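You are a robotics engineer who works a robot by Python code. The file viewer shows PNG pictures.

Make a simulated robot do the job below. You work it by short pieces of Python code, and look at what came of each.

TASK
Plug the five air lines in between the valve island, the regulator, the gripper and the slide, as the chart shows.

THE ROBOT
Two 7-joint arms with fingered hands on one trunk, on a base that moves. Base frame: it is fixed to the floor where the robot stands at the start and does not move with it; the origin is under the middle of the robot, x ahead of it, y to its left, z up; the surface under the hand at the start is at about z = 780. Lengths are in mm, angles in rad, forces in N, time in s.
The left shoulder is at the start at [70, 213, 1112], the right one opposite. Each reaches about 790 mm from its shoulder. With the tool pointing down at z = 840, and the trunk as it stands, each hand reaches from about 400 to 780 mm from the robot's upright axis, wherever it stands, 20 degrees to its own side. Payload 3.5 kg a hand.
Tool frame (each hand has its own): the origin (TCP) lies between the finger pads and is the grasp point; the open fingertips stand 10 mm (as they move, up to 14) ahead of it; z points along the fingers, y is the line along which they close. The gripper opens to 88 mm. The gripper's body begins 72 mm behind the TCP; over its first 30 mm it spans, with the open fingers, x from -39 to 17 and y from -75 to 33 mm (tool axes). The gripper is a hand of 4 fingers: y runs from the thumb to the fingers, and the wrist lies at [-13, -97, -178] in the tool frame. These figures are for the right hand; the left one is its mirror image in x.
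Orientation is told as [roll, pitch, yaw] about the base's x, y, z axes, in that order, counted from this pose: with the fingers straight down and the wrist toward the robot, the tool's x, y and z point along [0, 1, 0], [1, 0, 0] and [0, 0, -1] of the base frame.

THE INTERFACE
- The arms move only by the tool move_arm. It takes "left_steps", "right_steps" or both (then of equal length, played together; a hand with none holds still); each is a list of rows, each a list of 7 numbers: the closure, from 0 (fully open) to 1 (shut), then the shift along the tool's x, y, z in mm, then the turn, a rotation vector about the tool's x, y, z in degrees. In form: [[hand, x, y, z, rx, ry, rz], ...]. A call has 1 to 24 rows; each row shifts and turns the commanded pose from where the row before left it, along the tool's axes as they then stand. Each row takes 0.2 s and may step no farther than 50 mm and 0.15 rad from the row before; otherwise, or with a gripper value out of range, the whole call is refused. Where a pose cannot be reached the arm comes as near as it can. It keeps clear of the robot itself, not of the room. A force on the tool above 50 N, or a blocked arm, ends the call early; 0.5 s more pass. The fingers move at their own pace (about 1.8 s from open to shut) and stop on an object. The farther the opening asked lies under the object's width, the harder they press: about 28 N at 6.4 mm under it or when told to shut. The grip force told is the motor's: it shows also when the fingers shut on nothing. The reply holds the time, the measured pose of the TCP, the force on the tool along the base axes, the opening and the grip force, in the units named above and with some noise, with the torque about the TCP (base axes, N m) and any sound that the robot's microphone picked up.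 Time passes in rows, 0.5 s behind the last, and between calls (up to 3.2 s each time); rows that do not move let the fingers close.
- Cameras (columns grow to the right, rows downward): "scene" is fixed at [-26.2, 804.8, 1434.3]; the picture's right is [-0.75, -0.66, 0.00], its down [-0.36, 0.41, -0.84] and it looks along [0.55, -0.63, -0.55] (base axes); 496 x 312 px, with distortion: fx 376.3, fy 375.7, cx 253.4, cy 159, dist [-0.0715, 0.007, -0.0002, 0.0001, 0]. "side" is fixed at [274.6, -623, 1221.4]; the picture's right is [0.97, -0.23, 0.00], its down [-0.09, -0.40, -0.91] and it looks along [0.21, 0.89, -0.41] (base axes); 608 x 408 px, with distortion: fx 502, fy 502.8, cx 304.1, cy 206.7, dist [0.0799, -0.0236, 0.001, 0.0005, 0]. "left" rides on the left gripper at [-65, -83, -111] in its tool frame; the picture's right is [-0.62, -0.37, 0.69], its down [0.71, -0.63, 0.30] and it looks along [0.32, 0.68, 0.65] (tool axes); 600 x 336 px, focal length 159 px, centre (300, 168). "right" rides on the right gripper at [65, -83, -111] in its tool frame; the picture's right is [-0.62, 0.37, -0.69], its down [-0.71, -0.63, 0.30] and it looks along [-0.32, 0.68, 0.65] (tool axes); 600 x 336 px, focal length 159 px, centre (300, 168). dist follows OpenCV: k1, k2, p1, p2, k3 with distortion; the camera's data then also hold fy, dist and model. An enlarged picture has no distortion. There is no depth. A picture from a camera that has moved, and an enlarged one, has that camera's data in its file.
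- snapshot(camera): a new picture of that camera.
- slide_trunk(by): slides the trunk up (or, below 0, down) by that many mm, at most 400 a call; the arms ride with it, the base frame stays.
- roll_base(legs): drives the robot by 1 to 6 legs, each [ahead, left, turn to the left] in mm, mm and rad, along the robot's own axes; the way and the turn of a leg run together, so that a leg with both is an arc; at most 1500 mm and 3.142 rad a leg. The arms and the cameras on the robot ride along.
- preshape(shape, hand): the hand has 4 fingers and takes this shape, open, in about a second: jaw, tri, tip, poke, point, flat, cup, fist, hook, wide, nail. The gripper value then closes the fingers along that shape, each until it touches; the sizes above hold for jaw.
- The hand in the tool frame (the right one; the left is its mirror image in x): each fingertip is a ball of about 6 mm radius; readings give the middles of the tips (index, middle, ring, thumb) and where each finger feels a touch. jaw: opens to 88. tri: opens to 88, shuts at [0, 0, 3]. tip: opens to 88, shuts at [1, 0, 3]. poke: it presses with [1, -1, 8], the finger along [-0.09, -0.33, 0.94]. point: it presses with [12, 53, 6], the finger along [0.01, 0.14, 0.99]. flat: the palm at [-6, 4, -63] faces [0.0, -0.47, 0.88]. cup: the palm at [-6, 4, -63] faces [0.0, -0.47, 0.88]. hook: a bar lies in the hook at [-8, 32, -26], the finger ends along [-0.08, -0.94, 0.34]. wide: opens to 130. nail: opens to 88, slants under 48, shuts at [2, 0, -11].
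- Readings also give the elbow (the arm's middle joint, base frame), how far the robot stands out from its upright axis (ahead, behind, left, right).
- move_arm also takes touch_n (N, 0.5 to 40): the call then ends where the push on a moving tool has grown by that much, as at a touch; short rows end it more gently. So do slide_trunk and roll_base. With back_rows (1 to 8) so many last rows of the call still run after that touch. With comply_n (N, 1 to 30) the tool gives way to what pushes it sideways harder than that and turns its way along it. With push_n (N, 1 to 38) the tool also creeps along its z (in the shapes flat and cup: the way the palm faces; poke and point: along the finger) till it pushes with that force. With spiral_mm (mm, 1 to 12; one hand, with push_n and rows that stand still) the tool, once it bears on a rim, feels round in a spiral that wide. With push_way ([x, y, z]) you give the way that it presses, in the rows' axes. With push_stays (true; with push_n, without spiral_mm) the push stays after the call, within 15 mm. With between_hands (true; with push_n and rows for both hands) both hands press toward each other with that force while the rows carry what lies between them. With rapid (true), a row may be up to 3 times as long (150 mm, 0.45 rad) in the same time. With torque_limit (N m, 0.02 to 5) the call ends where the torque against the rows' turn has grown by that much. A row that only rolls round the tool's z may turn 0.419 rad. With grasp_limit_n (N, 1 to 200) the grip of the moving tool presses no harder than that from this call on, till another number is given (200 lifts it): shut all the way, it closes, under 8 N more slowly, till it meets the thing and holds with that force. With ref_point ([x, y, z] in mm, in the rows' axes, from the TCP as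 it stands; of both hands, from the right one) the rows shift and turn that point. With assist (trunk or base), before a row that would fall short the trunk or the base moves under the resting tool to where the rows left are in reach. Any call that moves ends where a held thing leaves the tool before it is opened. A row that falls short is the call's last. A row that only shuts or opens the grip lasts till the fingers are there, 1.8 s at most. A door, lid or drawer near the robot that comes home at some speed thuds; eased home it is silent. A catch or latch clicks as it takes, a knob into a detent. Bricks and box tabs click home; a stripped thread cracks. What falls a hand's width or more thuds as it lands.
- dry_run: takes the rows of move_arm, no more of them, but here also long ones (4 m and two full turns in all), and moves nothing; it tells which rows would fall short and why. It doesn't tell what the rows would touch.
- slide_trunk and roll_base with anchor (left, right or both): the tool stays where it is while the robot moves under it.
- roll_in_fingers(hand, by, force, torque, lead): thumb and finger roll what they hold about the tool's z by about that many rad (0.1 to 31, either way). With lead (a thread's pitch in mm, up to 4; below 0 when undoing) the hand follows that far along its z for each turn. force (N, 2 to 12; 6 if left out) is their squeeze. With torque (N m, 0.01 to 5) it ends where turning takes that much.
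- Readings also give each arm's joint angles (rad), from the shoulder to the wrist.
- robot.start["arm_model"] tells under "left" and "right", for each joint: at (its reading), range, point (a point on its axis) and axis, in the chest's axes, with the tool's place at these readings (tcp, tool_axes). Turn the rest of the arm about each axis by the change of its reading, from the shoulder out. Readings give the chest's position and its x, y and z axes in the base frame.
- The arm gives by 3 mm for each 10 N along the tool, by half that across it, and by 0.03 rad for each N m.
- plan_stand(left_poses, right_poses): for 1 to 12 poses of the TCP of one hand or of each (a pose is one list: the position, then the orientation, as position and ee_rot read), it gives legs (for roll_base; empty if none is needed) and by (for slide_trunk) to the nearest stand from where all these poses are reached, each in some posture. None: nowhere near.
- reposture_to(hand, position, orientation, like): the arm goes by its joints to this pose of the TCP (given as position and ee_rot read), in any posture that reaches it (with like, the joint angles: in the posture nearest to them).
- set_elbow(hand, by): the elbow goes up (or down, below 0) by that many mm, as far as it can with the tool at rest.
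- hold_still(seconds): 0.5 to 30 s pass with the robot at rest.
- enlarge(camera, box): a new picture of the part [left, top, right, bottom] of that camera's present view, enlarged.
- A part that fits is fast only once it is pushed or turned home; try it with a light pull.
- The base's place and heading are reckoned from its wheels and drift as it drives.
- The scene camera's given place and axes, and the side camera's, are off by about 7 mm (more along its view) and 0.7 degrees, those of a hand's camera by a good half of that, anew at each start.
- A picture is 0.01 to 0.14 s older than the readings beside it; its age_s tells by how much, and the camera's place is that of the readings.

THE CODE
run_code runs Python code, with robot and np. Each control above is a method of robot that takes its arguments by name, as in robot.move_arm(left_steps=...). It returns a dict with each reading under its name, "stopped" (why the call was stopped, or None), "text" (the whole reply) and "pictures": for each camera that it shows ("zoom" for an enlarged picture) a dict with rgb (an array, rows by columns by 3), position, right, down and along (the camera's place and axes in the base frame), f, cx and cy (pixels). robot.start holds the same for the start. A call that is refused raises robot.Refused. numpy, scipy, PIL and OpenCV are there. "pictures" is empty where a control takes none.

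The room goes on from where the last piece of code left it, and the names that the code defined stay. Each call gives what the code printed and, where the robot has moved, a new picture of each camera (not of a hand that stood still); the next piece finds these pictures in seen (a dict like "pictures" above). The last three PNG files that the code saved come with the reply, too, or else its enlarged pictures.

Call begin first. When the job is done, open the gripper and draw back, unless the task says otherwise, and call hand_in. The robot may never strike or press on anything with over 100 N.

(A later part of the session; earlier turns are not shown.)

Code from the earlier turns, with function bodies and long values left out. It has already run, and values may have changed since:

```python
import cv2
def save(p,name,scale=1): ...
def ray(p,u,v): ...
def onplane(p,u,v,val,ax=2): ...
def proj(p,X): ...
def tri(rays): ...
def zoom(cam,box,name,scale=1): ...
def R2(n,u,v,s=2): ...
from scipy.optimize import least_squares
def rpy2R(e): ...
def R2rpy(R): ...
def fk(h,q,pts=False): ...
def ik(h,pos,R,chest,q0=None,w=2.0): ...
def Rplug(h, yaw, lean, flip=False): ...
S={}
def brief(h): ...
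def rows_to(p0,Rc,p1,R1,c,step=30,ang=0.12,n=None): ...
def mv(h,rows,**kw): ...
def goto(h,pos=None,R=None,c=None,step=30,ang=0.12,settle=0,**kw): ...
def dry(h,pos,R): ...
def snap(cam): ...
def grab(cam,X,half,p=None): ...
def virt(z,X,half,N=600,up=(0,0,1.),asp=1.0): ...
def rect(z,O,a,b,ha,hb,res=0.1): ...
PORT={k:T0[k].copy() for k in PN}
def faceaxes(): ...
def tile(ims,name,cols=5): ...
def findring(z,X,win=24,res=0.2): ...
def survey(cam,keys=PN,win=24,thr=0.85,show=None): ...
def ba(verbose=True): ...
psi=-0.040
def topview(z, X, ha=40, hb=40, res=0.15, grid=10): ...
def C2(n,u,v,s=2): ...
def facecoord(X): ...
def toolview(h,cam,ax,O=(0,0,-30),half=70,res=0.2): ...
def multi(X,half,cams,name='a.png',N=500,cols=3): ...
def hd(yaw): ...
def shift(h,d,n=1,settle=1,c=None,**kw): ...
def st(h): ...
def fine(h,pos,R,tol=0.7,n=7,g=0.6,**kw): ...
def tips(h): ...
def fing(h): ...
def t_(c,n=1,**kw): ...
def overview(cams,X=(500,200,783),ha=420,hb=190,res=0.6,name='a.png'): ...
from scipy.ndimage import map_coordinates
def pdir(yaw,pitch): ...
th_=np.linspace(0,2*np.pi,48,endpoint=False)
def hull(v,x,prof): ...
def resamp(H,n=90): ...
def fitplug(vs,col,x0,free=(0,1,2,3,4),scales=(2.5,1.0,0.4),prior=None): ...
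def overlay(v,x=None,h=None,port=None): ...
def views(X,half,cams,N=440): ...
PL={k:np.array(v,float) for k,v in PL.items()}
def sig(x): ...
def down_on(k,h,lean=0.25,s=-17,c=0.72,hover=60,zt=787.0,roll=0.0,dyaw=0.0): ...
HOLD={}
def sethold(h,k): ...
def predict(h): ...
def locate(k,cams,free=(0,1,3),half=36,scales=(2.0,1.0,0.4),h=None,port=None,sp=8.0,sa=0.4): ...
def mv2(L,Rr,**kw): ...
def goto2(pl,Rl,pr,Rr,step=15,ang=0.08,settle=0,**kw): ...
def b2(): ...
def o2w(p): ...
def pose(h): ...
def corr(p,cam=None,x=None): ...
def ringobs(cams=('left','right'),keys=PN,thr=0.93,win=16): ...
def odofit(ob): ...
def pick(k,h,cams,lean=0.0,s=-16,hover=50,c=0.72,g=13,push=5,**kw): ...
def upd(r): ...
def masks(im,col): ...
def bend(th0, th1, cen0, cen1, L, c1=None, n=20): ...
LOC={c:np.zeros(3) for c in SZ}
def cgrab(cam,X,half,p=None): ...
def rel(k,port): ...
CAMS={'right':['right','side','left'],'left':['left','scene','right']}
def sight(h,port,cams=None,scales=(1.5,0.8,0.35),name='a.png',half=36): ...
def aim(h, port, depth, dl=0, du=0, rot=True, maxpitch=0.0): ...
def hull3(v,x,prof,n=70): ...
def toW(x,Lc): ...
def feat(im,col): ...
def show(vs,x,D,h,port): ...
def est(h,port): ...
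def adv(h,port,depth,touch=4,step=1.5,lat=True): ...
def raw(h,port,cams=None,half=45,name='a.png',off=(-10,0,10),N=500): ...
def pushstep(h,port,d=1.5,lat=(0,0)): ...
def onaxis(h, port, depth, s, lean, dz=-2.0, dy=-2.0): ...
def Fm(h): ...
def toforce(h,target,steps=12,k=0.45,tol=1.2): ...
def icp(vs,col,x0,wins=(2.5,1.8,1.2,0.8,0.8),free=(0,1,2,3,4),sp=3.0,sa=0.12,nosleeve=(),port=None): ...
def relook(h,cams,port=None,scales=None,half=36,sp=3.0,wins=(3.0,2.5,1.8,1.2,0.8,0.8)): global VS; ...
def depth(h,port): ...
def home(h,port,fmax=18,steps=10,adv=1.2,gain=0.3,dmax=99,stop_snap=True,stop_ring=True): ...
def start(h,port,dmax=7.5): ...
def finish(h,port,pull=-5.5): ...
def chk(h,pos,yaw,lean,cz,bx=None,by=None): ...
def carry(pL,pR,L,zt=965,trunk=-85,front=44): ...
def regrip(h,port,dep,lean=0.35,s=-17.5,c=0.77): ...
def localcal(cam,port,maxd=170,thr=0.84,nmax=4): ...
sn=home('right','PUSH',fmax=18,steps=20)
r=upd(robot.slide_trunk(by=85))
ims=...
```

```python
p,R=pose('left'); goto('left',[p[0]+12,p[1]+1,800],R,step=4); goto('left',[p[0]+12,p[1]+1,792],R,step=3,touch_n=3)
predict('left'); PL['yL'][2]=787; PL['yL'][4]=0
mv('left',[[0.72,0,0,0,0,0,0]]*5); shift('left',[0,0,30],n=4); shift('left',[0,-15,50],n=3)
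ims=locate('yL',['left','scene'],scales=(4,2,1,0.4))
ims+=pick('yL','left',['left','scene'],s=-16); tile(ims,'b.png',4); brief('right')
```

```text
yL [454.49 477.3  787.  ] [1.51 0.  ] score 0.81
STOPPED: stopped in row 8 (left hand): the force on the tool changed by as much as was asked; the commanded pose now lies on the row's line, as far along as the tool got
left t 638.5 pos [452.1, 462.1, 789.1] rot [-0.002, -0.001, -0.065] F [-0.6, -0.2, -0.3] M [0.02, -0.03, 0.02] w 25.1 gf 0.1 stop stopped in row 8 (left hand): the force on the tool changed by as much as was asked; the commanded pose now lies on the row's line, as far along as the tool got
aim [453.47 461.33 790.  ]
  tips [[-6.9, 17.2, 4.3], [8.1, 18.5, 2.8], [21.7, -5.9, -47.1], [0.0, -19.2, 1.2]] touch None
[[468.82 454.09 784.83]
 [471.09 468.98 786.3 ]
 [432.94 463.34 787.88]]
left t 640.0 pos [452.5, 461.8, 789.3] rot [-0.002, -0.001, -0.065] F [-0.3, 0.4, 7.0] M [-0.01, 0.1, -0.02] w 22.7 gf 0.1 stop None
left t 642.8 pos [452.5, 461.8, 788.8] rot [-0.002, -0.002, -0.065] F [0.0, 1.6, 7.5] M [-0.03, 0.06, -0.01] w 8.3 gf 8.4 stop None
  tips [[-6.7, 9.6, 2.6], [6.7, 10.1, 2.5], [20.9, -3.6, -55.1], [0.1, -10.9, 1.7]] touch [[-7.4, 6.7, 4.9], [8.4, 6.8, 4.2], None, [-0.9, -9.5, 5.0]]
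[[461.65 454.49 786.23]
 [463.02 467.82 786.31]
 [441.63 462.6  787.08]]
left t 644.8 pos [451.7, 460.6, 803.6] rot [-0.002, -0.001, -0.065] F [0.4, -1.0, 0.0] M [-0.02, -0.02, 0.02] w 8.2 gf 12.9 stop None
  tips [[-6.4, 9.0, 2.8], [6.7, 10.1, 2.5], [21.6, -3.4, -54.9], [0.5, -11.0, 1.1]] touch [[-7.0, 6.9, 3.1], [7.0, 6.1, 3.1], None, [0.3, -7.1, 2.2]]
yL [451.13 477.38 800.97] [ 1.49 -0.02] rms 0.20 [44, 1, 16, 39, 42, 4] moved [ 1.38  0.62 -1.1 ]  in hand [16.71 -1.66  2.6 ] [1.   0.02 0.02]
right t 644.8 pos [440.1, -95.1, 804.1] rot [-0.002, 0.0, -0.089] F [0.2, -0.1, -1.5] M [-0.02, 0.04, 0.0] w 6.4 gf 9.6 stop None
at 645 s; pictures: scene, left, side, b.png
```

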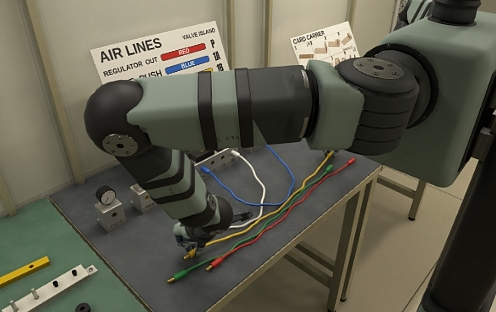

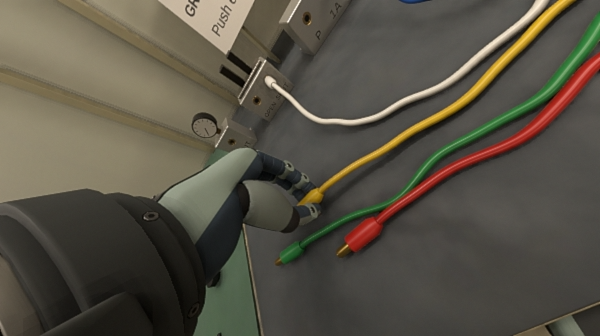

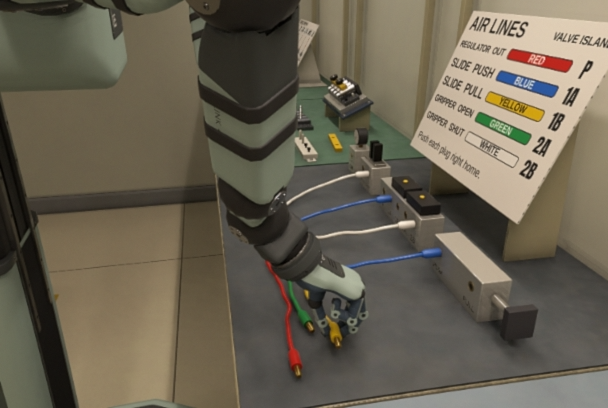

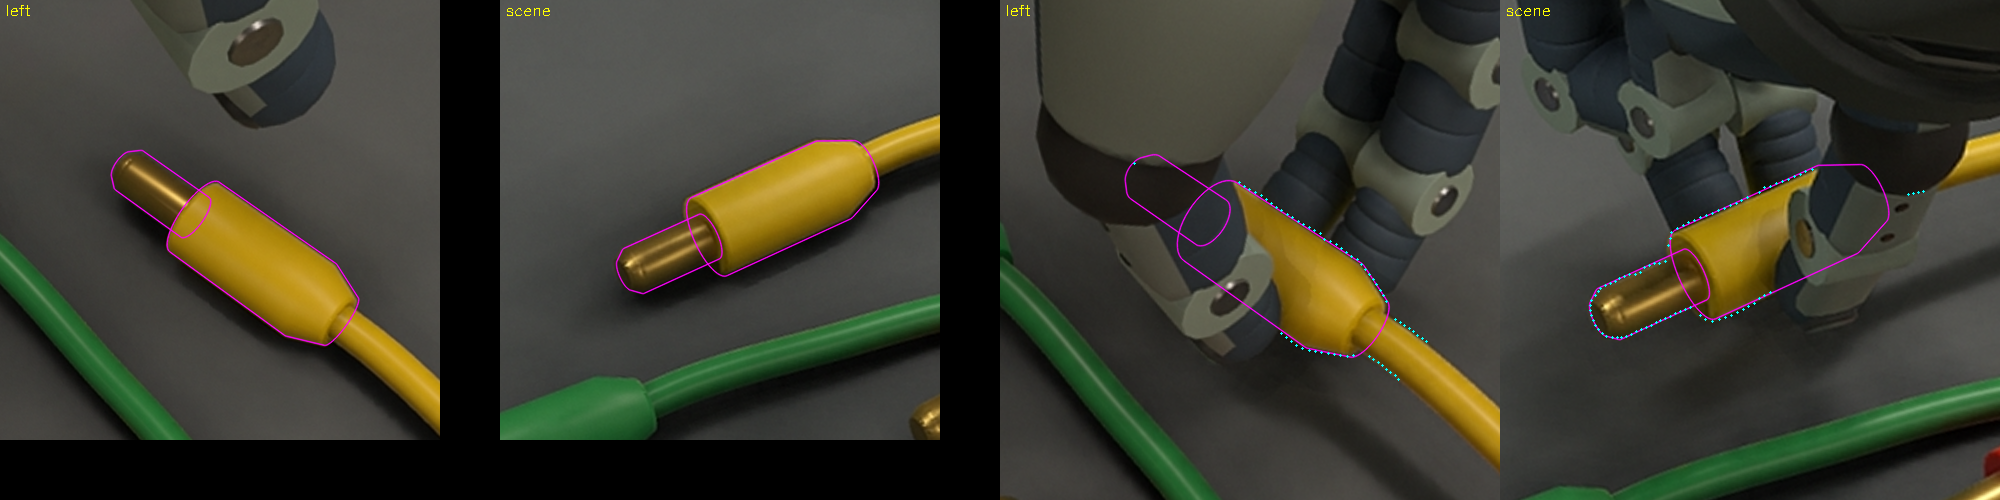

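```python
ims=relook('right',['right','side']); fing('right')
pl=pose('left')[0]; pr=pose('right')[0]; print(np.linalg.norm(pl-pr)); L=559; u=hd(np.pi/2+psi); cen=(pl+pr)/2
Rl=Rplug('left',psi+np.pi/2,0);Rr=Rplug('right',psi-np.pi/2,0)
c1=np.array([425,cen[1],835]); r=goto2(c1+u*L/2,Rl,c1-u*L/2,Rr,step=5); b2()
c1=np.array([422,cen[1],875]); r=goto2(c1+u*L/2,Rl,c1-u*L/2,Rr,step=6,settle=2); b2()
save(snap('scene'),'c.png',2); tile(ims,'a.png')
```

```text
yR [ 435.63 -112.86  801.11] [-1.71  0.01] rms 0.25 [34, 0, 2, 52, 29, 0] moved [ 0.27 -1.22 -0.28]  in hand [-18.08  -2.87   3.03] [-1.   -0.05 -0.01]
  tips [[5.2, 8.2, 3.3], [-8.3, 8.0, 2.6], [-20.8, -3.7, -55.1], [-1.6, -13.3, 2.4]] touch [[5.8, 3.8, 3.3], [-7.4, 4.4, 3.2], None, [-1.0, -9.0, 3.5]]
555.8212842272236
left t 647.0 pos [438.1, 463.6, 835.7] rot [0.0, 0.001, -0.039] F [-0.3, -2.1, -0.4] M [-0.03, -0.02, 0.0] w 8.2 gf 12.5 stop None
right t 647.0 pos [413.6, -96.4, 834.6] rot [0.001, -0.002, -0.039] F [-0.9, 0.7, 0.0] M [0.04, 0.05, 0.0] w 6.4 gf 9.0 stop None
left t 648.8 pos [431.1, 460.8, 874.3] rot [0.0, 0.003, -0.039] F [0.6, -1.2, -0.5] M [-0.04, -0.01, 0.02] w 8.2 gf 13.2 stop None
right t 648.8 pos [411.3, -95.7, 875.7] rot [0.001, -0.002, -0.039] F [-0.6, 0.4, 0.1] M [0.03, -0.01, -0.01] w 6.4 gf 9.2 stop None
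at 649 s; pictures: scene, right, left, side, c.png, a.png
```

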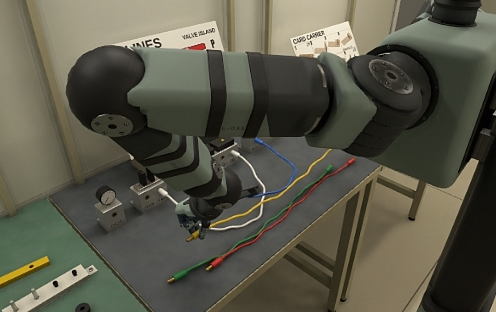

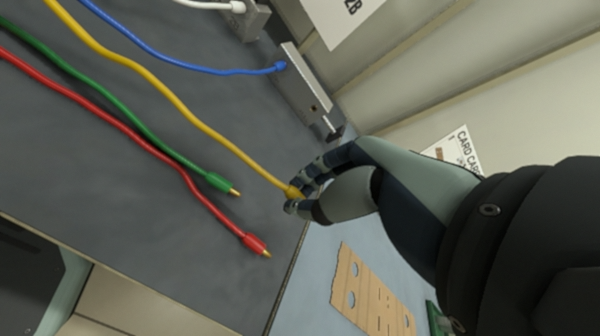

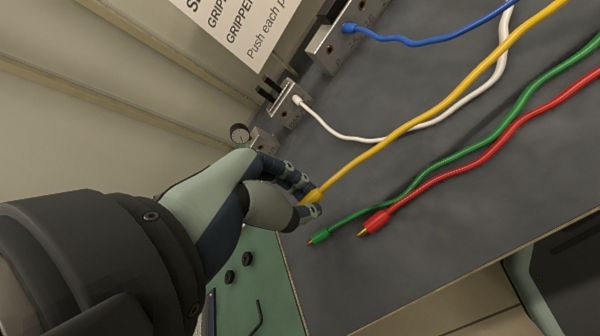

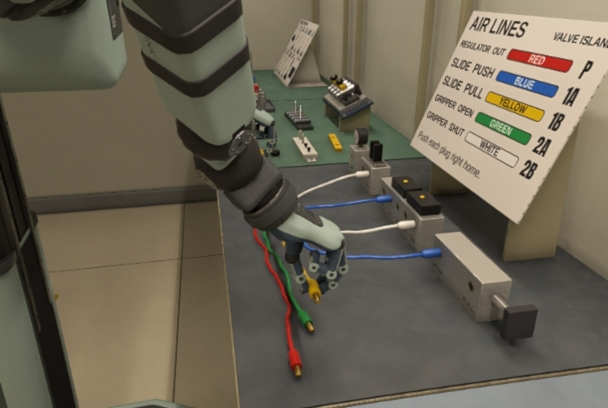

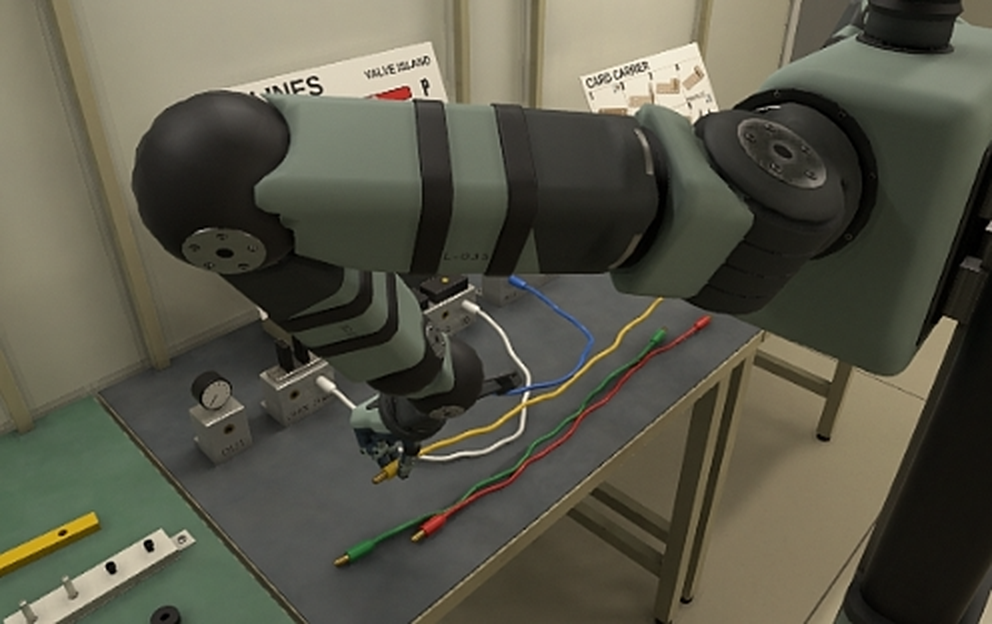

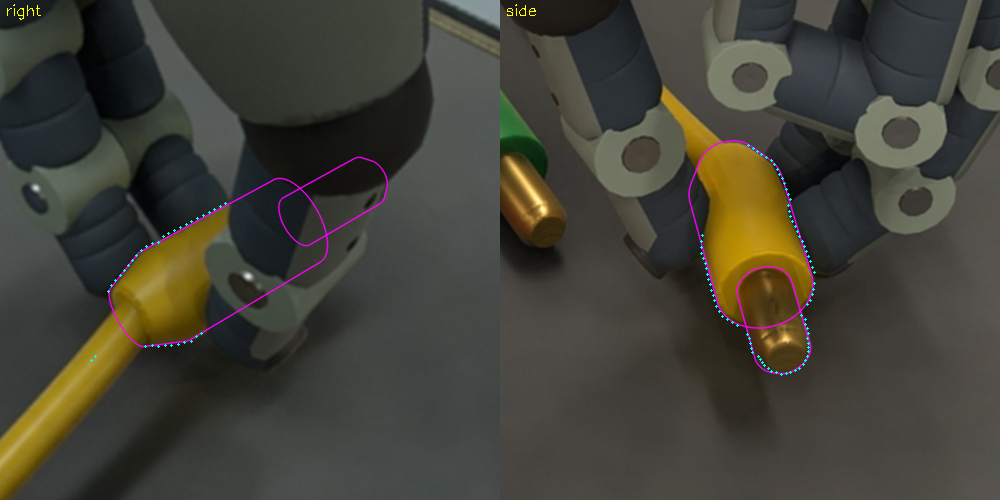

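```python
carry('1B','PULL',L,front=43)
e=sight('right','PULL',name='a.png'); e=sight('left','1B',name='b.png')
```

```text
left t 658.6 pos [610.7, 206.9, 963.5] rot [0.003, 0.002, -1.607] F [0.6, 0.1, -0.2] M [0.03, 0.0, 0.0] w 7.6 gf 12.6 stop None
right t 658.6 pos [600.8, -71.0, 966.6] rot [0.001, 0.001, 1.52] F [0.9, 0.3, -0.8] M [0.01, -0.01, -0.02] w 5.4 gf 8.9 stop None
None [69.1, 194.8, 1162.9]
left t 663.5 pos [613.6, 207.6, 827.9] rot [0.0, 0.003, -1.619] F [0.0, 0.5, -0.5] M [-0.04, -0.01, -0.05] w 6.9 gf 12.9 stop None
right t 663.5 pos [600.3, -72.5, 829.4] rot [-0.002, 0.0, 1.584] F [1.7, -0.2, -0.8] M [-0.02, -0.02, 0.02] w 7.3 gf 9.4 stop None
  loc right [0. 0. 0.] []
  loc side [-0.06  0.1   0.07] [('PULL', 0.93, [-0.1, 0.1, 0.1])]
  loc left [0. 0. 0.] []
yR [618.1  -73.38 826.58] [ 0.05 -0.04] rms 0.31 [34, 0, 0, 33, 35, 0, 44, 0] moved [-0.33  1.75  0.17]  in hand [-17.78  -1.12   2.86] [-1.    0.04  0.04]
  yR tip vs PULL: depth -9.9 left 2.4 up -0.0  yaw 0.090 pitch -0.038
  loc left [0.12 0.39 0.09] [('P', 0.9, [0.1, 0.4, 0.1])]
  loc scene [ 0.05 -0.04  0.1 ] [('2A', 0.91, [0.1, -0.1, 0.1]), ('P', 0.96, [-0.0, 0.0, 0.0])]
  loc right [0. 0. 0.] []
yL [628.22 207.56 825.08] [-0.07  0.02] rms 0.20 [42, 1, 17, 44, 0, 11, 39, 20] moved [-2.16 -0.91 -0.22]  in hand [14.6  -0.65  2.82] [ 1.    0.02 -0.02]
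  yL tip vs 1B: depth -11.4 left -3.0 up 0.1  yaw -0.032 pitch 0.023
at 664 s; pictures: scene, right, left, side, c.png, a.png, b.png
```

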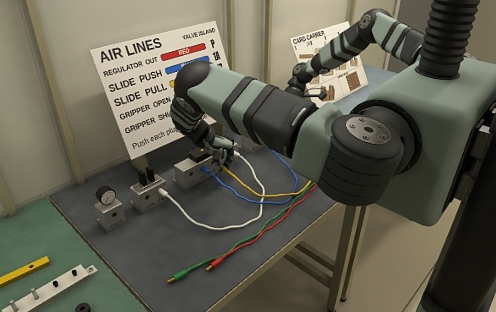

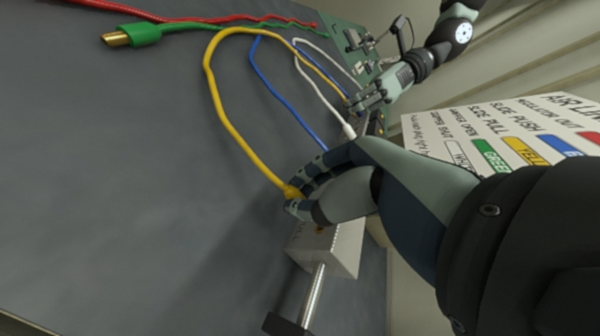

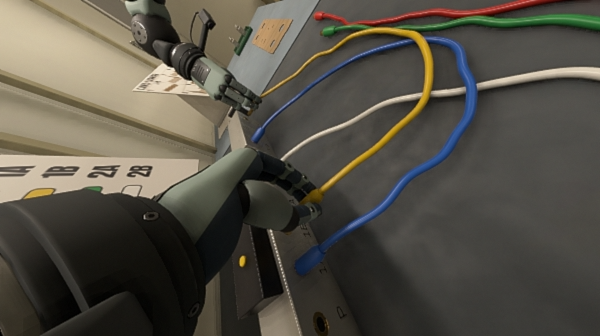

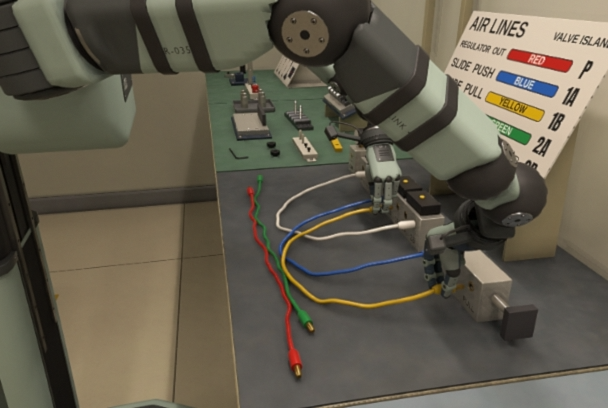

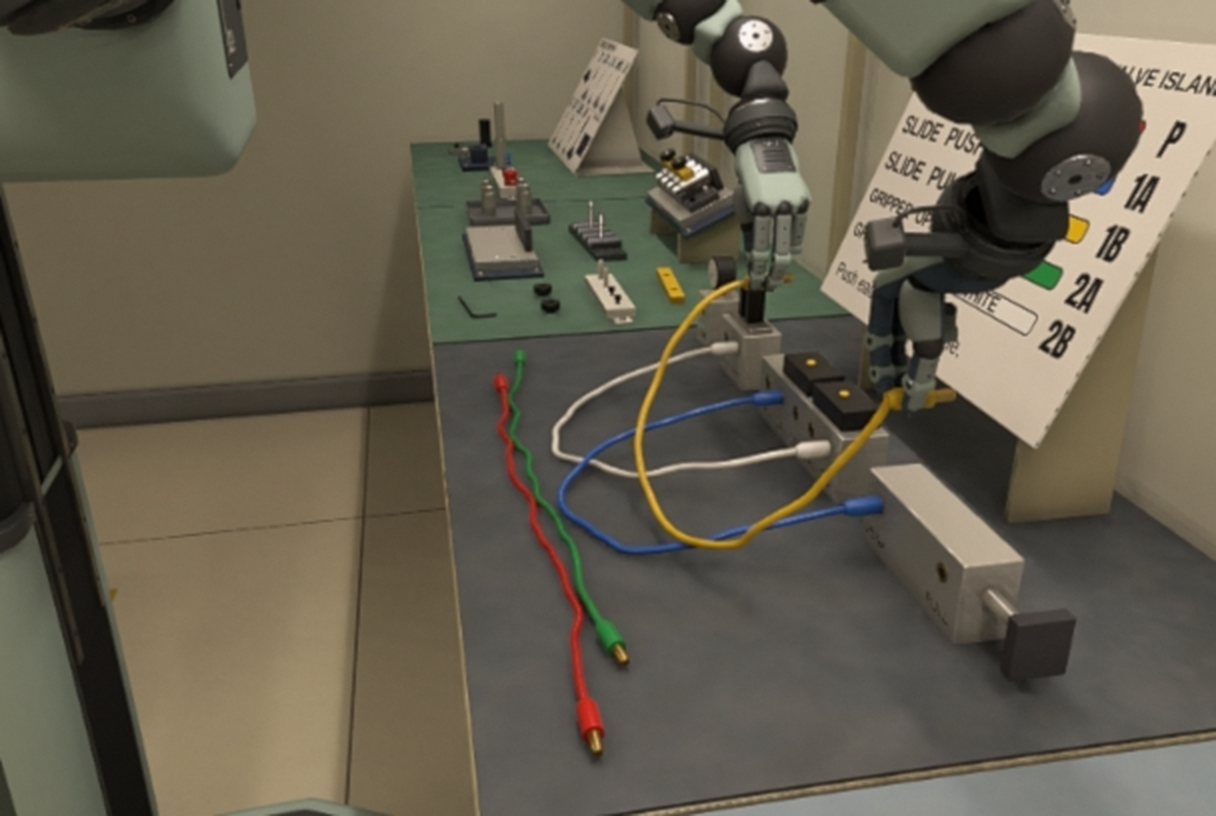

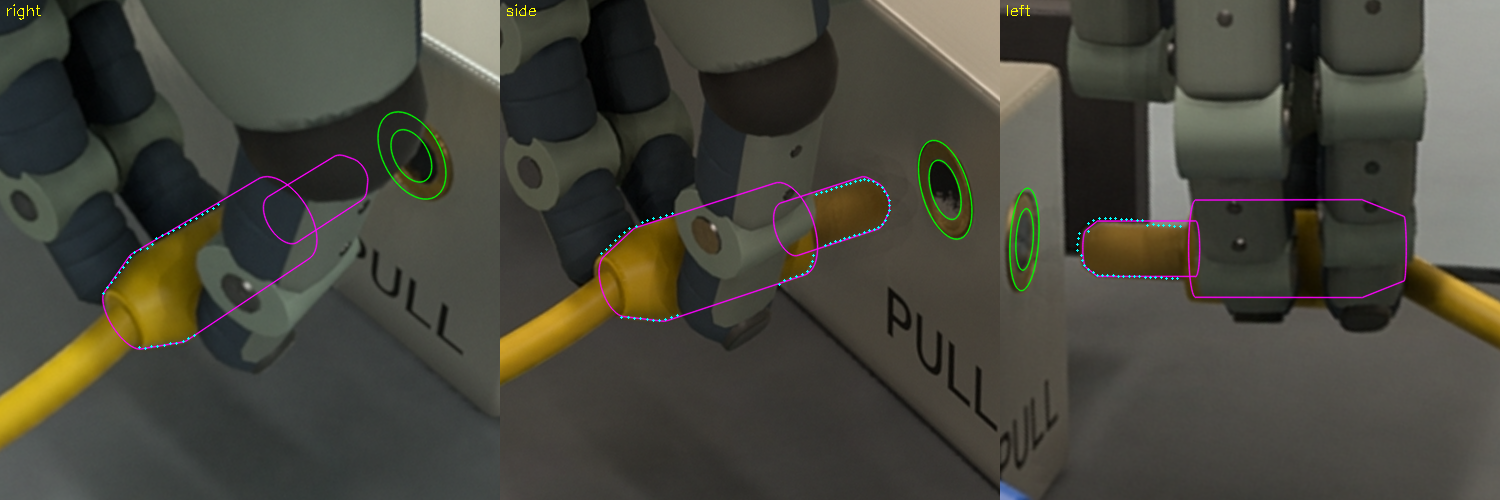

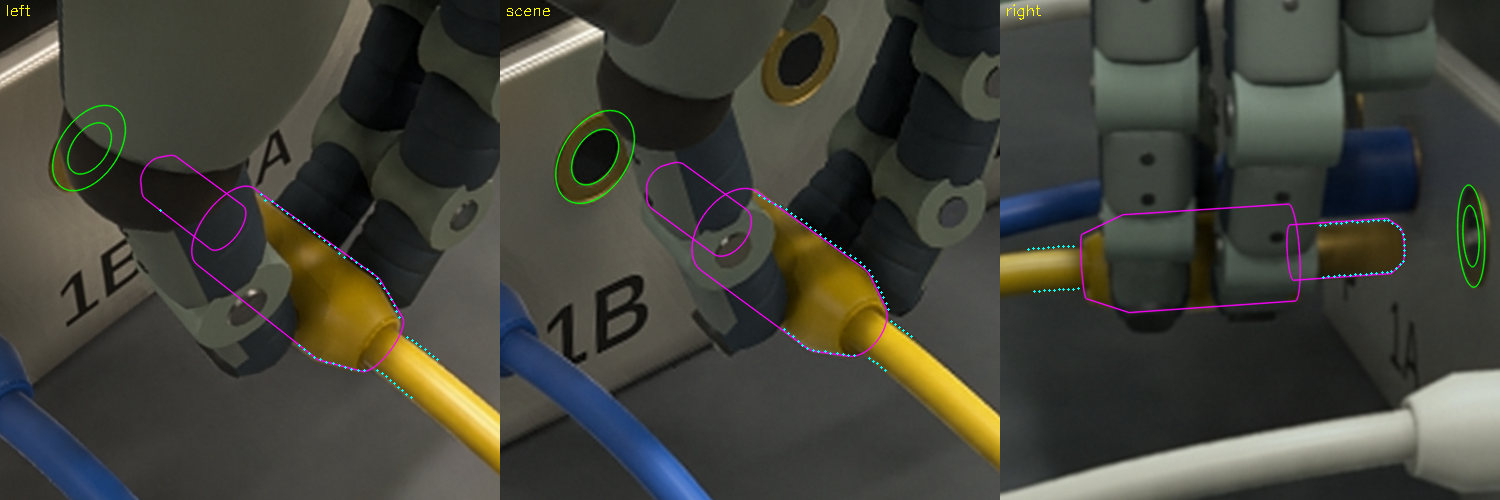

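```python
def partring(cam,port):
    old=LOC[cam].copy(); LOC[cam]=np.zeros(3)
    z=cgrab(cam,PORT[port],16); LOC[cam]=old
    if z is None: return None
    v=virt(z,PORT[port],15,300); k=0.1; n,a,b=faceaxes()
    br=feat(v['rgb'],'y')[1]; gx0=cv2.Sobel(br,cv2.CV_32F,1,0)/8; gy0=cv2.Sobel(br,cv2.CV_32F,0,1)/8
    H=proj(v,PORT[port]+0.3*n+7.6*(np.cos(th_)[:,None]*a+np.sin(th_)[:,None]*b)); p,nr=resamp(H,72); d=np.zeros(2)
    for w in(2.5,1.8,1.0,0.7):
        t=np.arange(-w,w,0.06)/k; Q=(p+d)[:,None,:]+t[None,:,None]*nr[:,None,:]-.5
        gx=map_coordinates(gx0,[Q[...,1],Q[...,0]],order=1); gy=map_coordinates(gy0,[Q[...,1],Q[...,0]],order=1)
        gn=-(gx*nr[:,:1]+gy*nr[:,1:]); gn=gn*(gn>0.9*np.hypot(gx,gy))/k; i=gn.argmax(1); ok=(gn.max(1)>0.2)&(i>0)&(i<len(t)-1)
        if ok.sum()<14: return None
        s=least_squares(lambda y:np.r_[(nr[ok]@y-t[i][ok])*k/0.2,(d+y)*k/1.0],np.zeros(2),loss='cauchy',f_scale=max(1,w)); d=d+s.x
    if np.linalg.eigvalsh(nr[ok].T@nr[ok])[0]<1.5: return None
    return -(d[0]*v['right']+d[1]*v['down'])*k,int(ok.sum())
def sight(h,port,cams=None,scales=None,name='a.png',half=36):
    cams=cams or CAMS[h]
    for c in cams:
        localcal(c,port)
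        if c in('left','right') and not LOC[c].any():
            q=partring(c,port)
            if q: LOC[c]=q[0]; print('    partial ring',c,q)
    ims=relook(h,cams,port=port,half=half); e=rel(HOLD[h][0],port)
    if name: tile(ims,name,3)
    return e
e=sight('right','PULL',name='c.png')
p,R=aim('right','PULL',-5); goto('right',p,R,step=4,touch_n=3); fine('right',p,R,tol=0.6); brief('right')
e=sight('right','PULL',name='a.png')
ok=start('right','PULL',dmax=8.0)
e=sight('right','PULL',name='b.png')
```

```text
loc right [0. 0. 0.] []
    partial ring right (array([-0.37,  0.7 ,  0.17]), 42)
  loc side [-0.06  0.1   0.07] [('PULL', 0.93, [-0.1, 0.1, 0.1])]
  loc left [0. 0. 0.] []
    partial ring left (array([-0.05, -0.15,  0.43]), 72)
yR [617.98 -73.23 826.64] [ 0.01 -0.01] rms 0.22 [34, 0, 0, 33, 37, 0, 45, 0] moved [-0.11  0.15  0.06]  in hand [-17.67  -0.97   2.8 ] [-1.   -0.01  0.02]
  yR tip vs PULL: depth -10.0 left 1.8 up 0.4  yaw 0.048 pitch -0.014
right t 664.9 pos [604.9, -73.1, 828.7] rot [-0.016, -0.001, 1.541] F [-0.5, -0.4, -0.2] M [0.0, 0.0, 0.02] w 7.3 gf 9.5 stop None
  loc right [0. 0. 0.] []
    partial ring right (array([-0.2 , -0.61, -0.66]), 25)
  loc side [-0.06  0.1   0.07] []
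  loc left [0. 0. 0.] []
    partial ring left (array([-0.05, -0.15,  0.4 ]), 72)
yR [621.87 -75.53 826.47] [-0.05  0.01] rms 0.19 [34, 0, 0, 33, 38, 0, 44, 1] moved [-0.71 -0.94  0.29]  in hand [-16.99  -1.93   2.5 ] [-1.   -0.02  0.01]
  yR tip vs PULL: depth -6.0 left -1.2 up 0.6  yaw -0.009 pitch 0.009
  yR tip vs PULL: depth -2.4 left -0.7 up 0.9  yaw -0.009 pitch 0.009
right t 670.1 pos [611.9, -71.4, 828.8] rot [-0.016, -0.001, 1.541] F [0.6, -0.3, -0.8] M [0.03, 0.0, 0.0] w 7.3 gf 9.0 stop None
  yR tip vs PULL: depth 0.9 left 0.8 up 0.7  yaw -0.009 pitch 0.009
d 1.2 lat [-0. -0.] -> F [ 0.4 -0.  -0.2] pos [613.0, -71.3, 827.7] depth 2.0 gf 8.9 w 7.4 ring None
d 1.2 lat [-0. -0.] -> F [ 1.5 -0.3 -0.1] pos [614.6, -70.7, 828.4] depth 3.6 gf 9.4 w 6.5 ring None
d 1.2 lat [-0. -0.] -> F [ 2.6  0.4 -0.1] pos [615.8, -72.2, 828.3] depth 4.8 gf 12.8 w 5.1 ring None
d 1.2 lat [ 0. -0.] -> F [ 3.8  0.7 -0.1] pos [617.1, -73.1, 828.0] depth 6.2 gf 13.3 w 5.1 ring None
d 1.2 lat [ 0. -0.] -> F [ 4.8  0.6 -0.5] pos [617.6, -73.1, 827.5] depth 6.7 gf 12.7 w 5.1 ring None
d 1.2 lat [ 0. -0.] -> F [3.1 0.1 0.1] pos [621.2, -71.4, 828.3] depth 10.2 gf 13.2 w 5.0 ring None
  loc right [0. 0. 0.] []
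  loc side [-0.06  0.1   0.07] []
  loc left [0. 0. 0.] []
    partial ring left (array([-0.09, -0.18,  0.48]), 54)
yR [636.71 -73.99 825.78] [-0.06  0.07] rms 0.28 [33, 0, 18, 34, 4, 9, 11, 11] moved [-1.45 -0.13 -0.31]  in hand [-15.54  -2.1    2.78] [-1.   -0.02 -0.05]
  yR tip vs PULL: depth 8.7 left 0.8 up 0.9  yaw -0.015 pitch 0.069
at 676 s; pictures: scene, right, side, c.png, a.png, b.png
```

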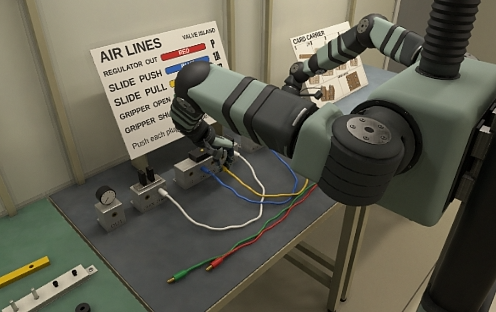

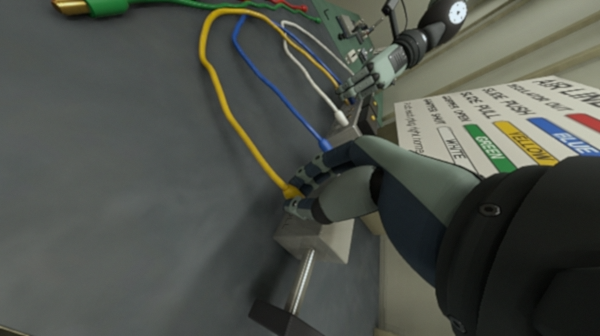

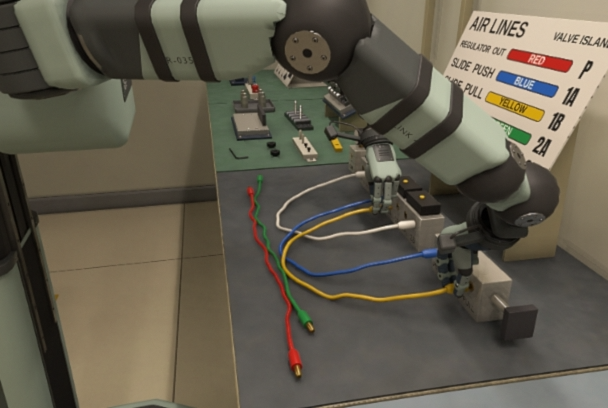

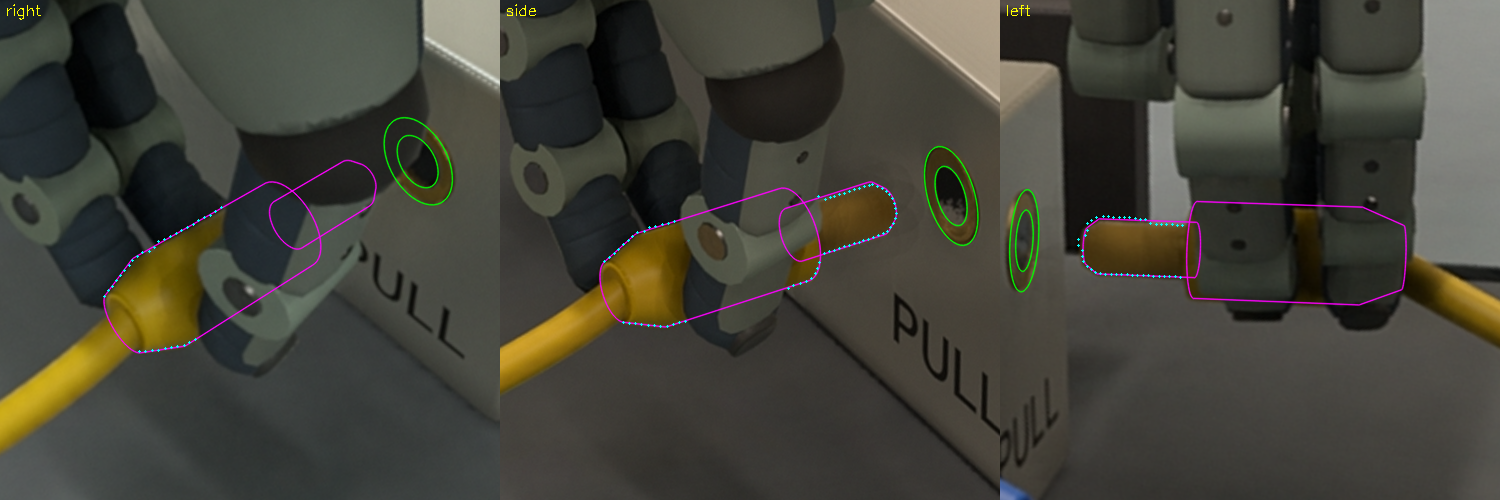

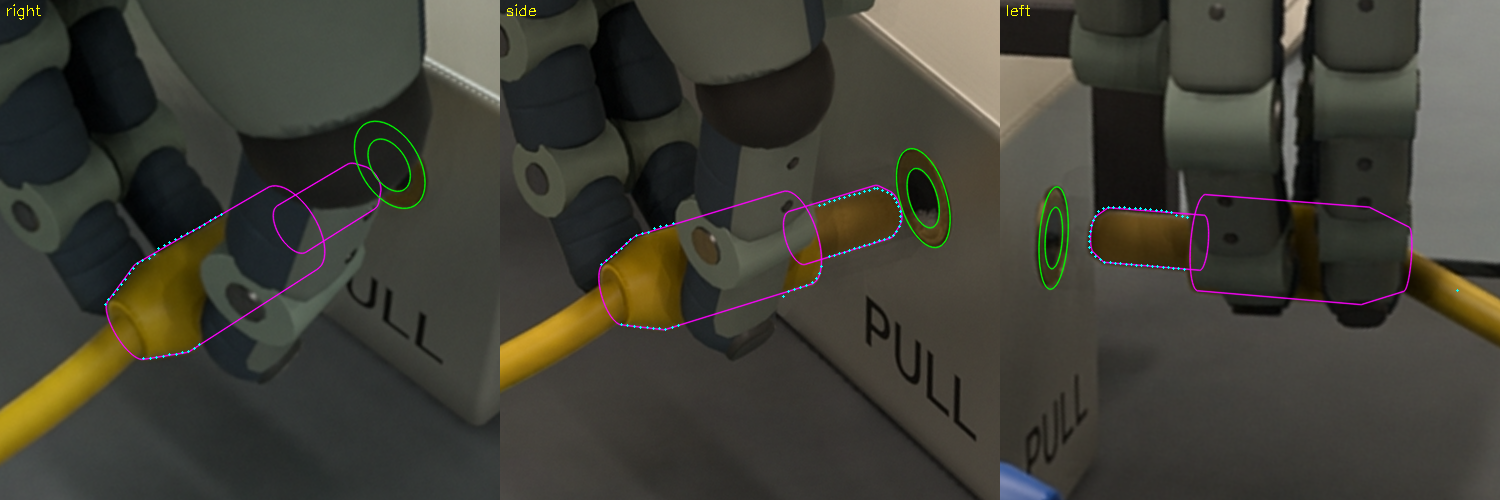

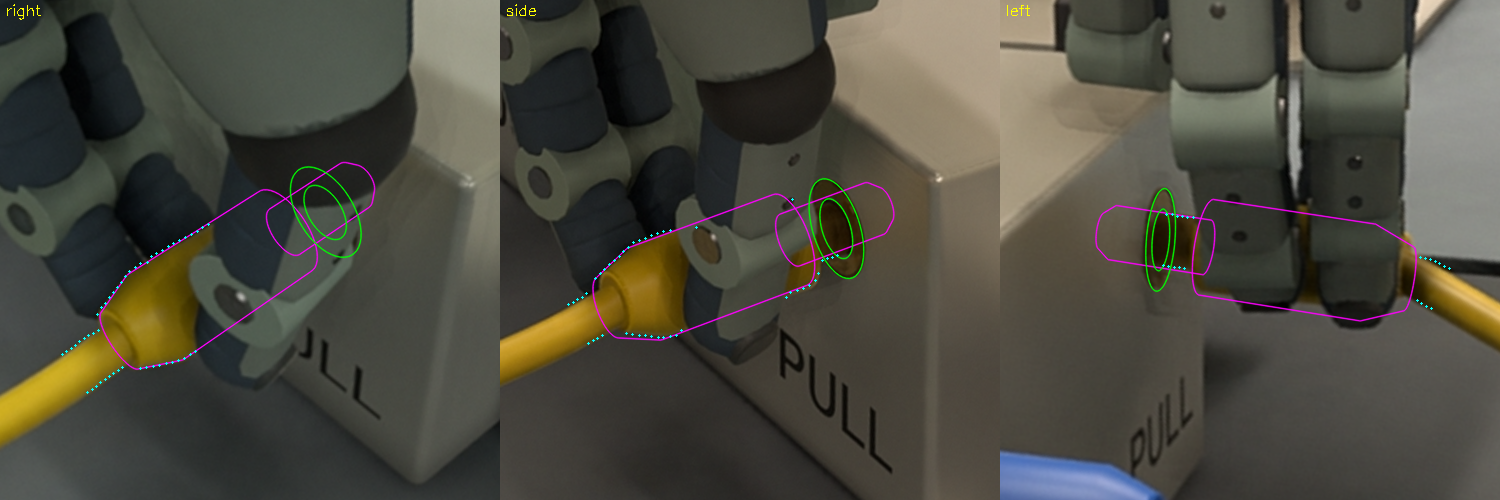

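```python
regrip('right','PULL',9.2)
sn=home('right','PULL',fmax=18,steps=20); print('snap',sn)
if sn: finish('right','PULL')
V=raw('right','PULL',cams=['right','side','left'])
if sn:
    goto('right',[610,20,900],Rplug('right',0.0,0.0),step=15,settle=2)
    e=sight('left','1B',name='b.png')
```

```text
force [ 0.5 -0.3 -0.2] pos [620.0, -73.5, 828.2]
right t 679.7 pos [621.2, -74.2, 827.9] rot [-0.017, -0.003, 1.538] F [-0.3, 0.6, -0.8] M [-0.02, 0.02, 0.01] w 21.2 gf 0.0 stop None
  tips [[7.3, 15.6, 3.7], [-6.9, 17.0, 2.8], [-20.9, -6.1, -45.9], [0.4, -17.6, 1.8]] touch None
right t 684.1 pos [618.6, -74.1, 827.3] rot [-0.352, 0.002, 1.533] F [0.4, -0.2, 0.4] M [0.0, 0.02, -0.02] w 21.2 gf 0.0 stop None
  tips [[7.3, 15.6, 3.7], [-6.9, 17.0, 2.8], [-20.9, -6.1, -45.9], [0.4, -17.6, 1.8]] touch None
right t 687.1 pos [618.6, -73.9, 827.3] rot [-0.352, 0.002, 1.533] F [0.2, 0.6, 0.2] M [0.01, 0.0, 0.0] w 6.5 gf 14.9 stop None
  tips [[6.6, 8.6, 3.1], [-6.5, 9.1, 2.9], [-21.0, -3.7, -54.5], [0.3, -11.4, 2.7]] touch [[6.0, 6.3, 4.1], [-5.8, 5.8, 3.2], None, [0.1, -6.6, 2.2]]
d 1.2 lat [ 0.23 -0.08] -> F [ 2.9  0.7 -0.2] pos [618.3, -72.9, 827.5] depth 8.9 gf 14.5 w 7.4 ring None
d 1.2 lat [ 0. -0.] -> F [ 3.   0.2 -0.2] pos [618.4, -72.7, 827.9] depth 8.9 gf 15.3 w 7.4 ring None
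d 1.2 lat [ 0. -0.] -> F [3.9 0.8 0.3] pos [618.5, -72.9, 827.9] depth 9.1 gf 15.0 w 7.3 ring None
d 1.2 lat [0.23 0.09] -> F [ 6.1  0.6 -0.2] pos [618.2, -72.9, 827.3] depth 8.8 gf 14.8 w 7.2 ring None
d 1.2 lat [ 0. -0.] -> F [ 7.9 -0.4  0.5] pos [619.1, -74.3, 827.6] depth 9.7 gf 15.1 w 7.3 ring None
d 1.2 lat [-0.  0.] -> F [9.6 0.  0.4] pos [619.6, -74.5, 827.8] depth 10.2 gf 14.4 w 7.3 ring None
d 1.2 lat [0. 0.] -> F [10.3  0.1  1.4] pos [620.5, -72.7, 828.3] depth 11.0 gf 15.1 w 7.3 ring None
d 1.2 lat [0.04 0.42] -> F [12.1  0.2  0.4] pos [621.6, -73.1, 828.0] depth 12.1 gf 14.8 w 7.4 ring None
d 1.2 lat [0. 0.] -> F [13.3 -0.6  0.8] pos [622.0, -74.0, 827.7] depth 12.6 gf 14.6 w 7.4 ring None
d 1.2 lat [-0.18  0.25] -> F [15.7 -1.2  0.9] pos [622.8, -73.6, 828.4] depth 13.4 gf 14.7 w 7.5 ring None
d 1.2 lat [-0.36  0.28] -> F [15.7 -0.9  1.1] pos [623.0, -73.8, 828.4] depth 13.6 gf 14.8 w 7.5 ring None
  >> heard: snap
d 1.2 lat [-0.26  0.34] -> F [11.3 -0.1  0.4] pos [627.4, -74.3, 828.1] depth 18.0 gf 15.5 w 7.5 ring None
snap True
force [12.7  0.1  0.5] pos [627.6, -74.4, 828.2]
force [-4.8 -0.  -1.5] pos [623.0, -74.7, 828.5]
force [ 5.6 -0.1 -0.4] pos [625.8, -73.4, 829.0]
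force [ 1.   0.8 -0.1] pos [624.7, -73.8, 828.5]
right t 713.3 pos [624.7, -74.0, 828.4] rot [-0.35, 0.002, 1.532] F [-0.2, -0.2, 0.5] M [0.02, 0.02, -0.01] w 20.4 gf 0.0 stop None
  tips [[7.1, 16.3, 3.0], [-7.9, 15.9, 2.7], [-21.4, -5.7, -47.2], [-0.3, -17.3, 2.3]] touch None
right t 716.3 pos [600.3, -71.1, 879.9] rot [-0.35, 0.002, 1.532] F [-1.0, 0.0, -1.4] M [-0.01, -0.02, -0.04] w 20.4 gf 0.0 stop None
  loc left [0.12 0.39 0.09] [('P', 0.89, [0.1, 0.4, 0.1])]
  loc scene [0.1  0.05 0.06] [('2A', 0.87, [0.1, 0.1, 0.1]), ('P', 0.96, [-0.0, 0.0, 0.0])]
  loc right [0. 0. 0.] []
    partial ring right (array([ 0.74, -0.14,  0.23]), 41)
yL [627.3  207.77 824.73] [-0.05  0.03] rms 0.13 [42, 0, 17, 45, 0, 11, 28, 18] moved [-0.52  0.32 -0.85]  in hand [14.07 -0.95  3.68] [ 1.    0.   -0.03]
  yL tip vs 1B: depth -12.3 left -2.5 up -0.2  yaw -0.011 pitch 0.028
at 718 s; pictures: scene, right, side, a.png, b.png
```

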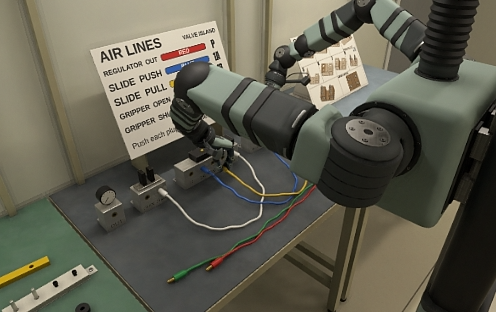

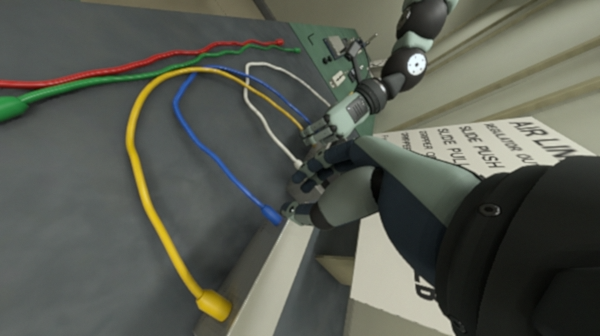

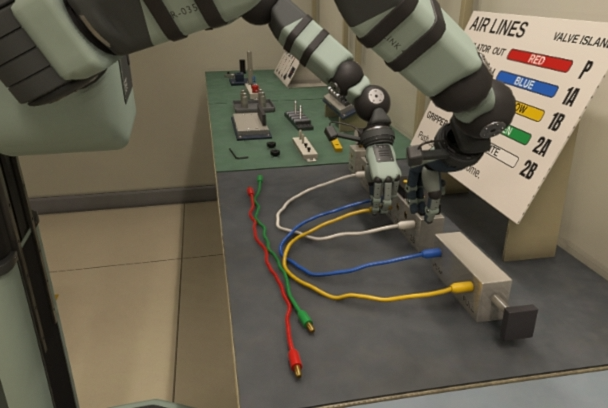

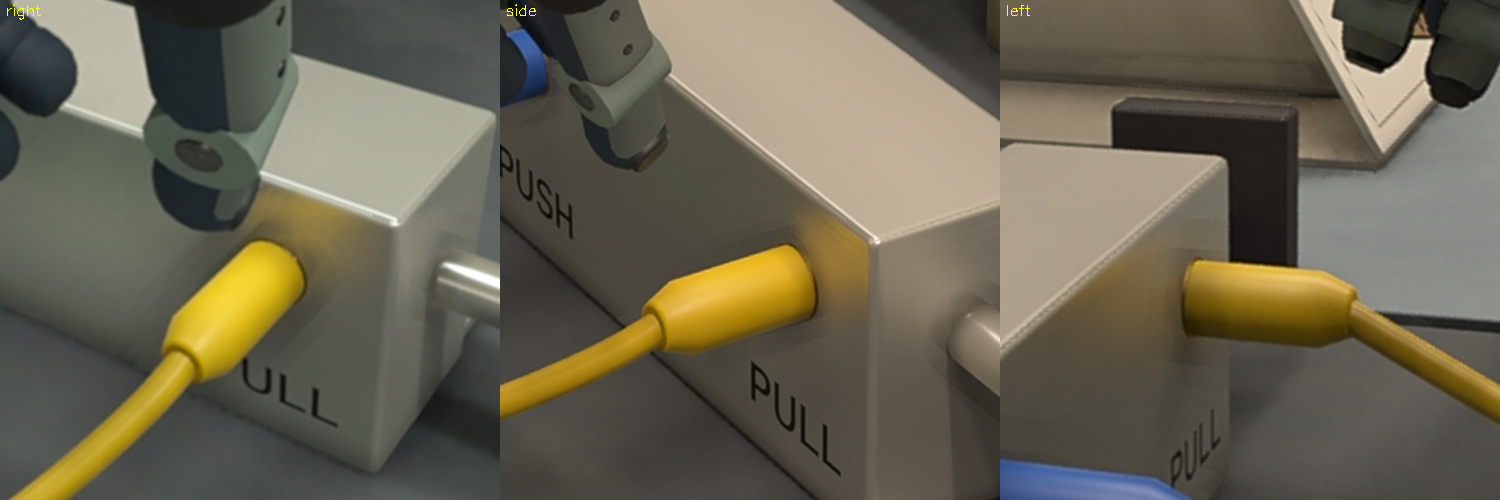

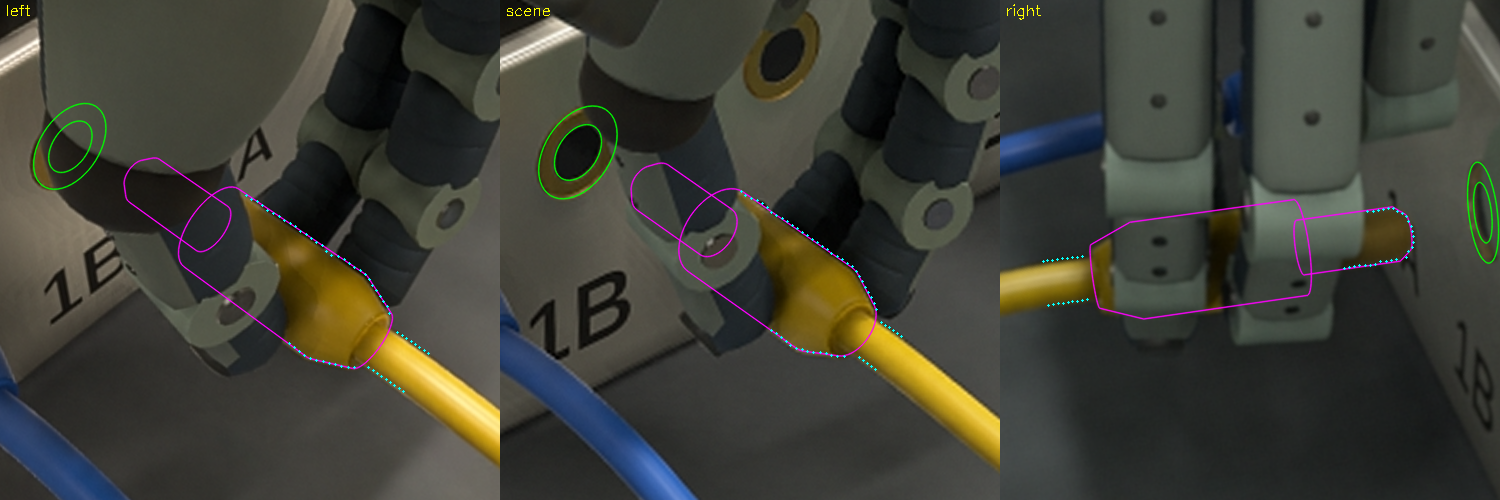

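```python
p,R=aim('left','1B',-5); goto('left',p,R,step=4,touch_n=3); fine('left',p,R,tol=0.6); brief('left')
e=sight('left','1B',name='a.png')
ok=start('left','1B',dmax=7.0)
e=sight('left','1B',name='b.png')
```

```text
left t 722.3 pos [620.4, 210.0, 828.1] rot [0.005, 0.0, -1.605] F [-0.7, -1.5, -0.6] M [-0.01, 0.0, 0.01] w 7.1 gf 12.9 stop None
  loc left [-0.58  0.24 -0.52] [('P', 0.96, [-0.6, 0.2, -0.5])]
  loc scene [-0.1  -0.05 -0.06] [('2A', 0.88, [-0.1, -0.1, -0.1]), ('P', 0.96, [-0.0, 0.0, 0.0])]
  loc right [0. 0. 0.] []
    partial ring right (array([ 0.7 , -0.09,  0.28]), 43)
yL [634.71 209.86 825.82] [-0.06  0.03] rms 0.18 [44, 1, 17, 45, 0, 11, 26, 18] moved [ 0.2  -0.61  1.33]  in hand [14.29 -0.35  2.35] [ 1.    0.03 -0.02]
  yL tip vs 1B: depth -5.0 left -0.3 up 0.9  yaw -0.019 pitch 0.028
  yL tip vs 1B: depth -2.6 left -0.6 up 0.6  yaw -0.017 pitch 0.028
left t 726.6 pos [628.5, 210.2, 826.7] rot [0.005, 0.0, -1.605] F [0.2, -0.1, -0.3] M [-0.01, 0.01, 0.0] w 7.1 gf 13.5 stop None
  yL tip vs 1B: depth 3.1 left 0.2 up -0.5  yaw -0.019 pitch 0.028
d 1.2 lat [-0. -0.] -> F [ 1.6 -1.1 -0.2] pos [629.8, 209.9, 827.9] depth 4.4 gf 13.3 w 7.1 ring None
d 1.2 lat [-0.33 -0.04] -> F [ 2.2 -0.5  0.3] pos [630.2, 209.9, 827.3] depth 4.8 gf 13.0 w 7.3 ring [31.4, 13.4, -31.0]
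  loc left [-0.56  0.45 -0.47] [('P', 0.97, [-0.6, 0.4, -0.5])]
  loc scene [-0.  0.  0.] [('P', 0.96, [-0.0, 0.0, 0.0])]
  loc right [0. 0. 0.] []
yL [645.04 210.44 824.41] [-0.06  0.05] rms 0.28 [43, 1, 18, 44, 0, 12, 3, 17] moved [ 0.54  0.74 -0.55]  in hand [14.81 -1.11  2.9 ] [ 1.    0.02 -0.05]
  yL tip vs 1B: depth 5.3 left 0.7 up -0.1  yaw -0.019 pitch 0.054
at 729 s; pictures: scene, left, side, a.png, b.png
```

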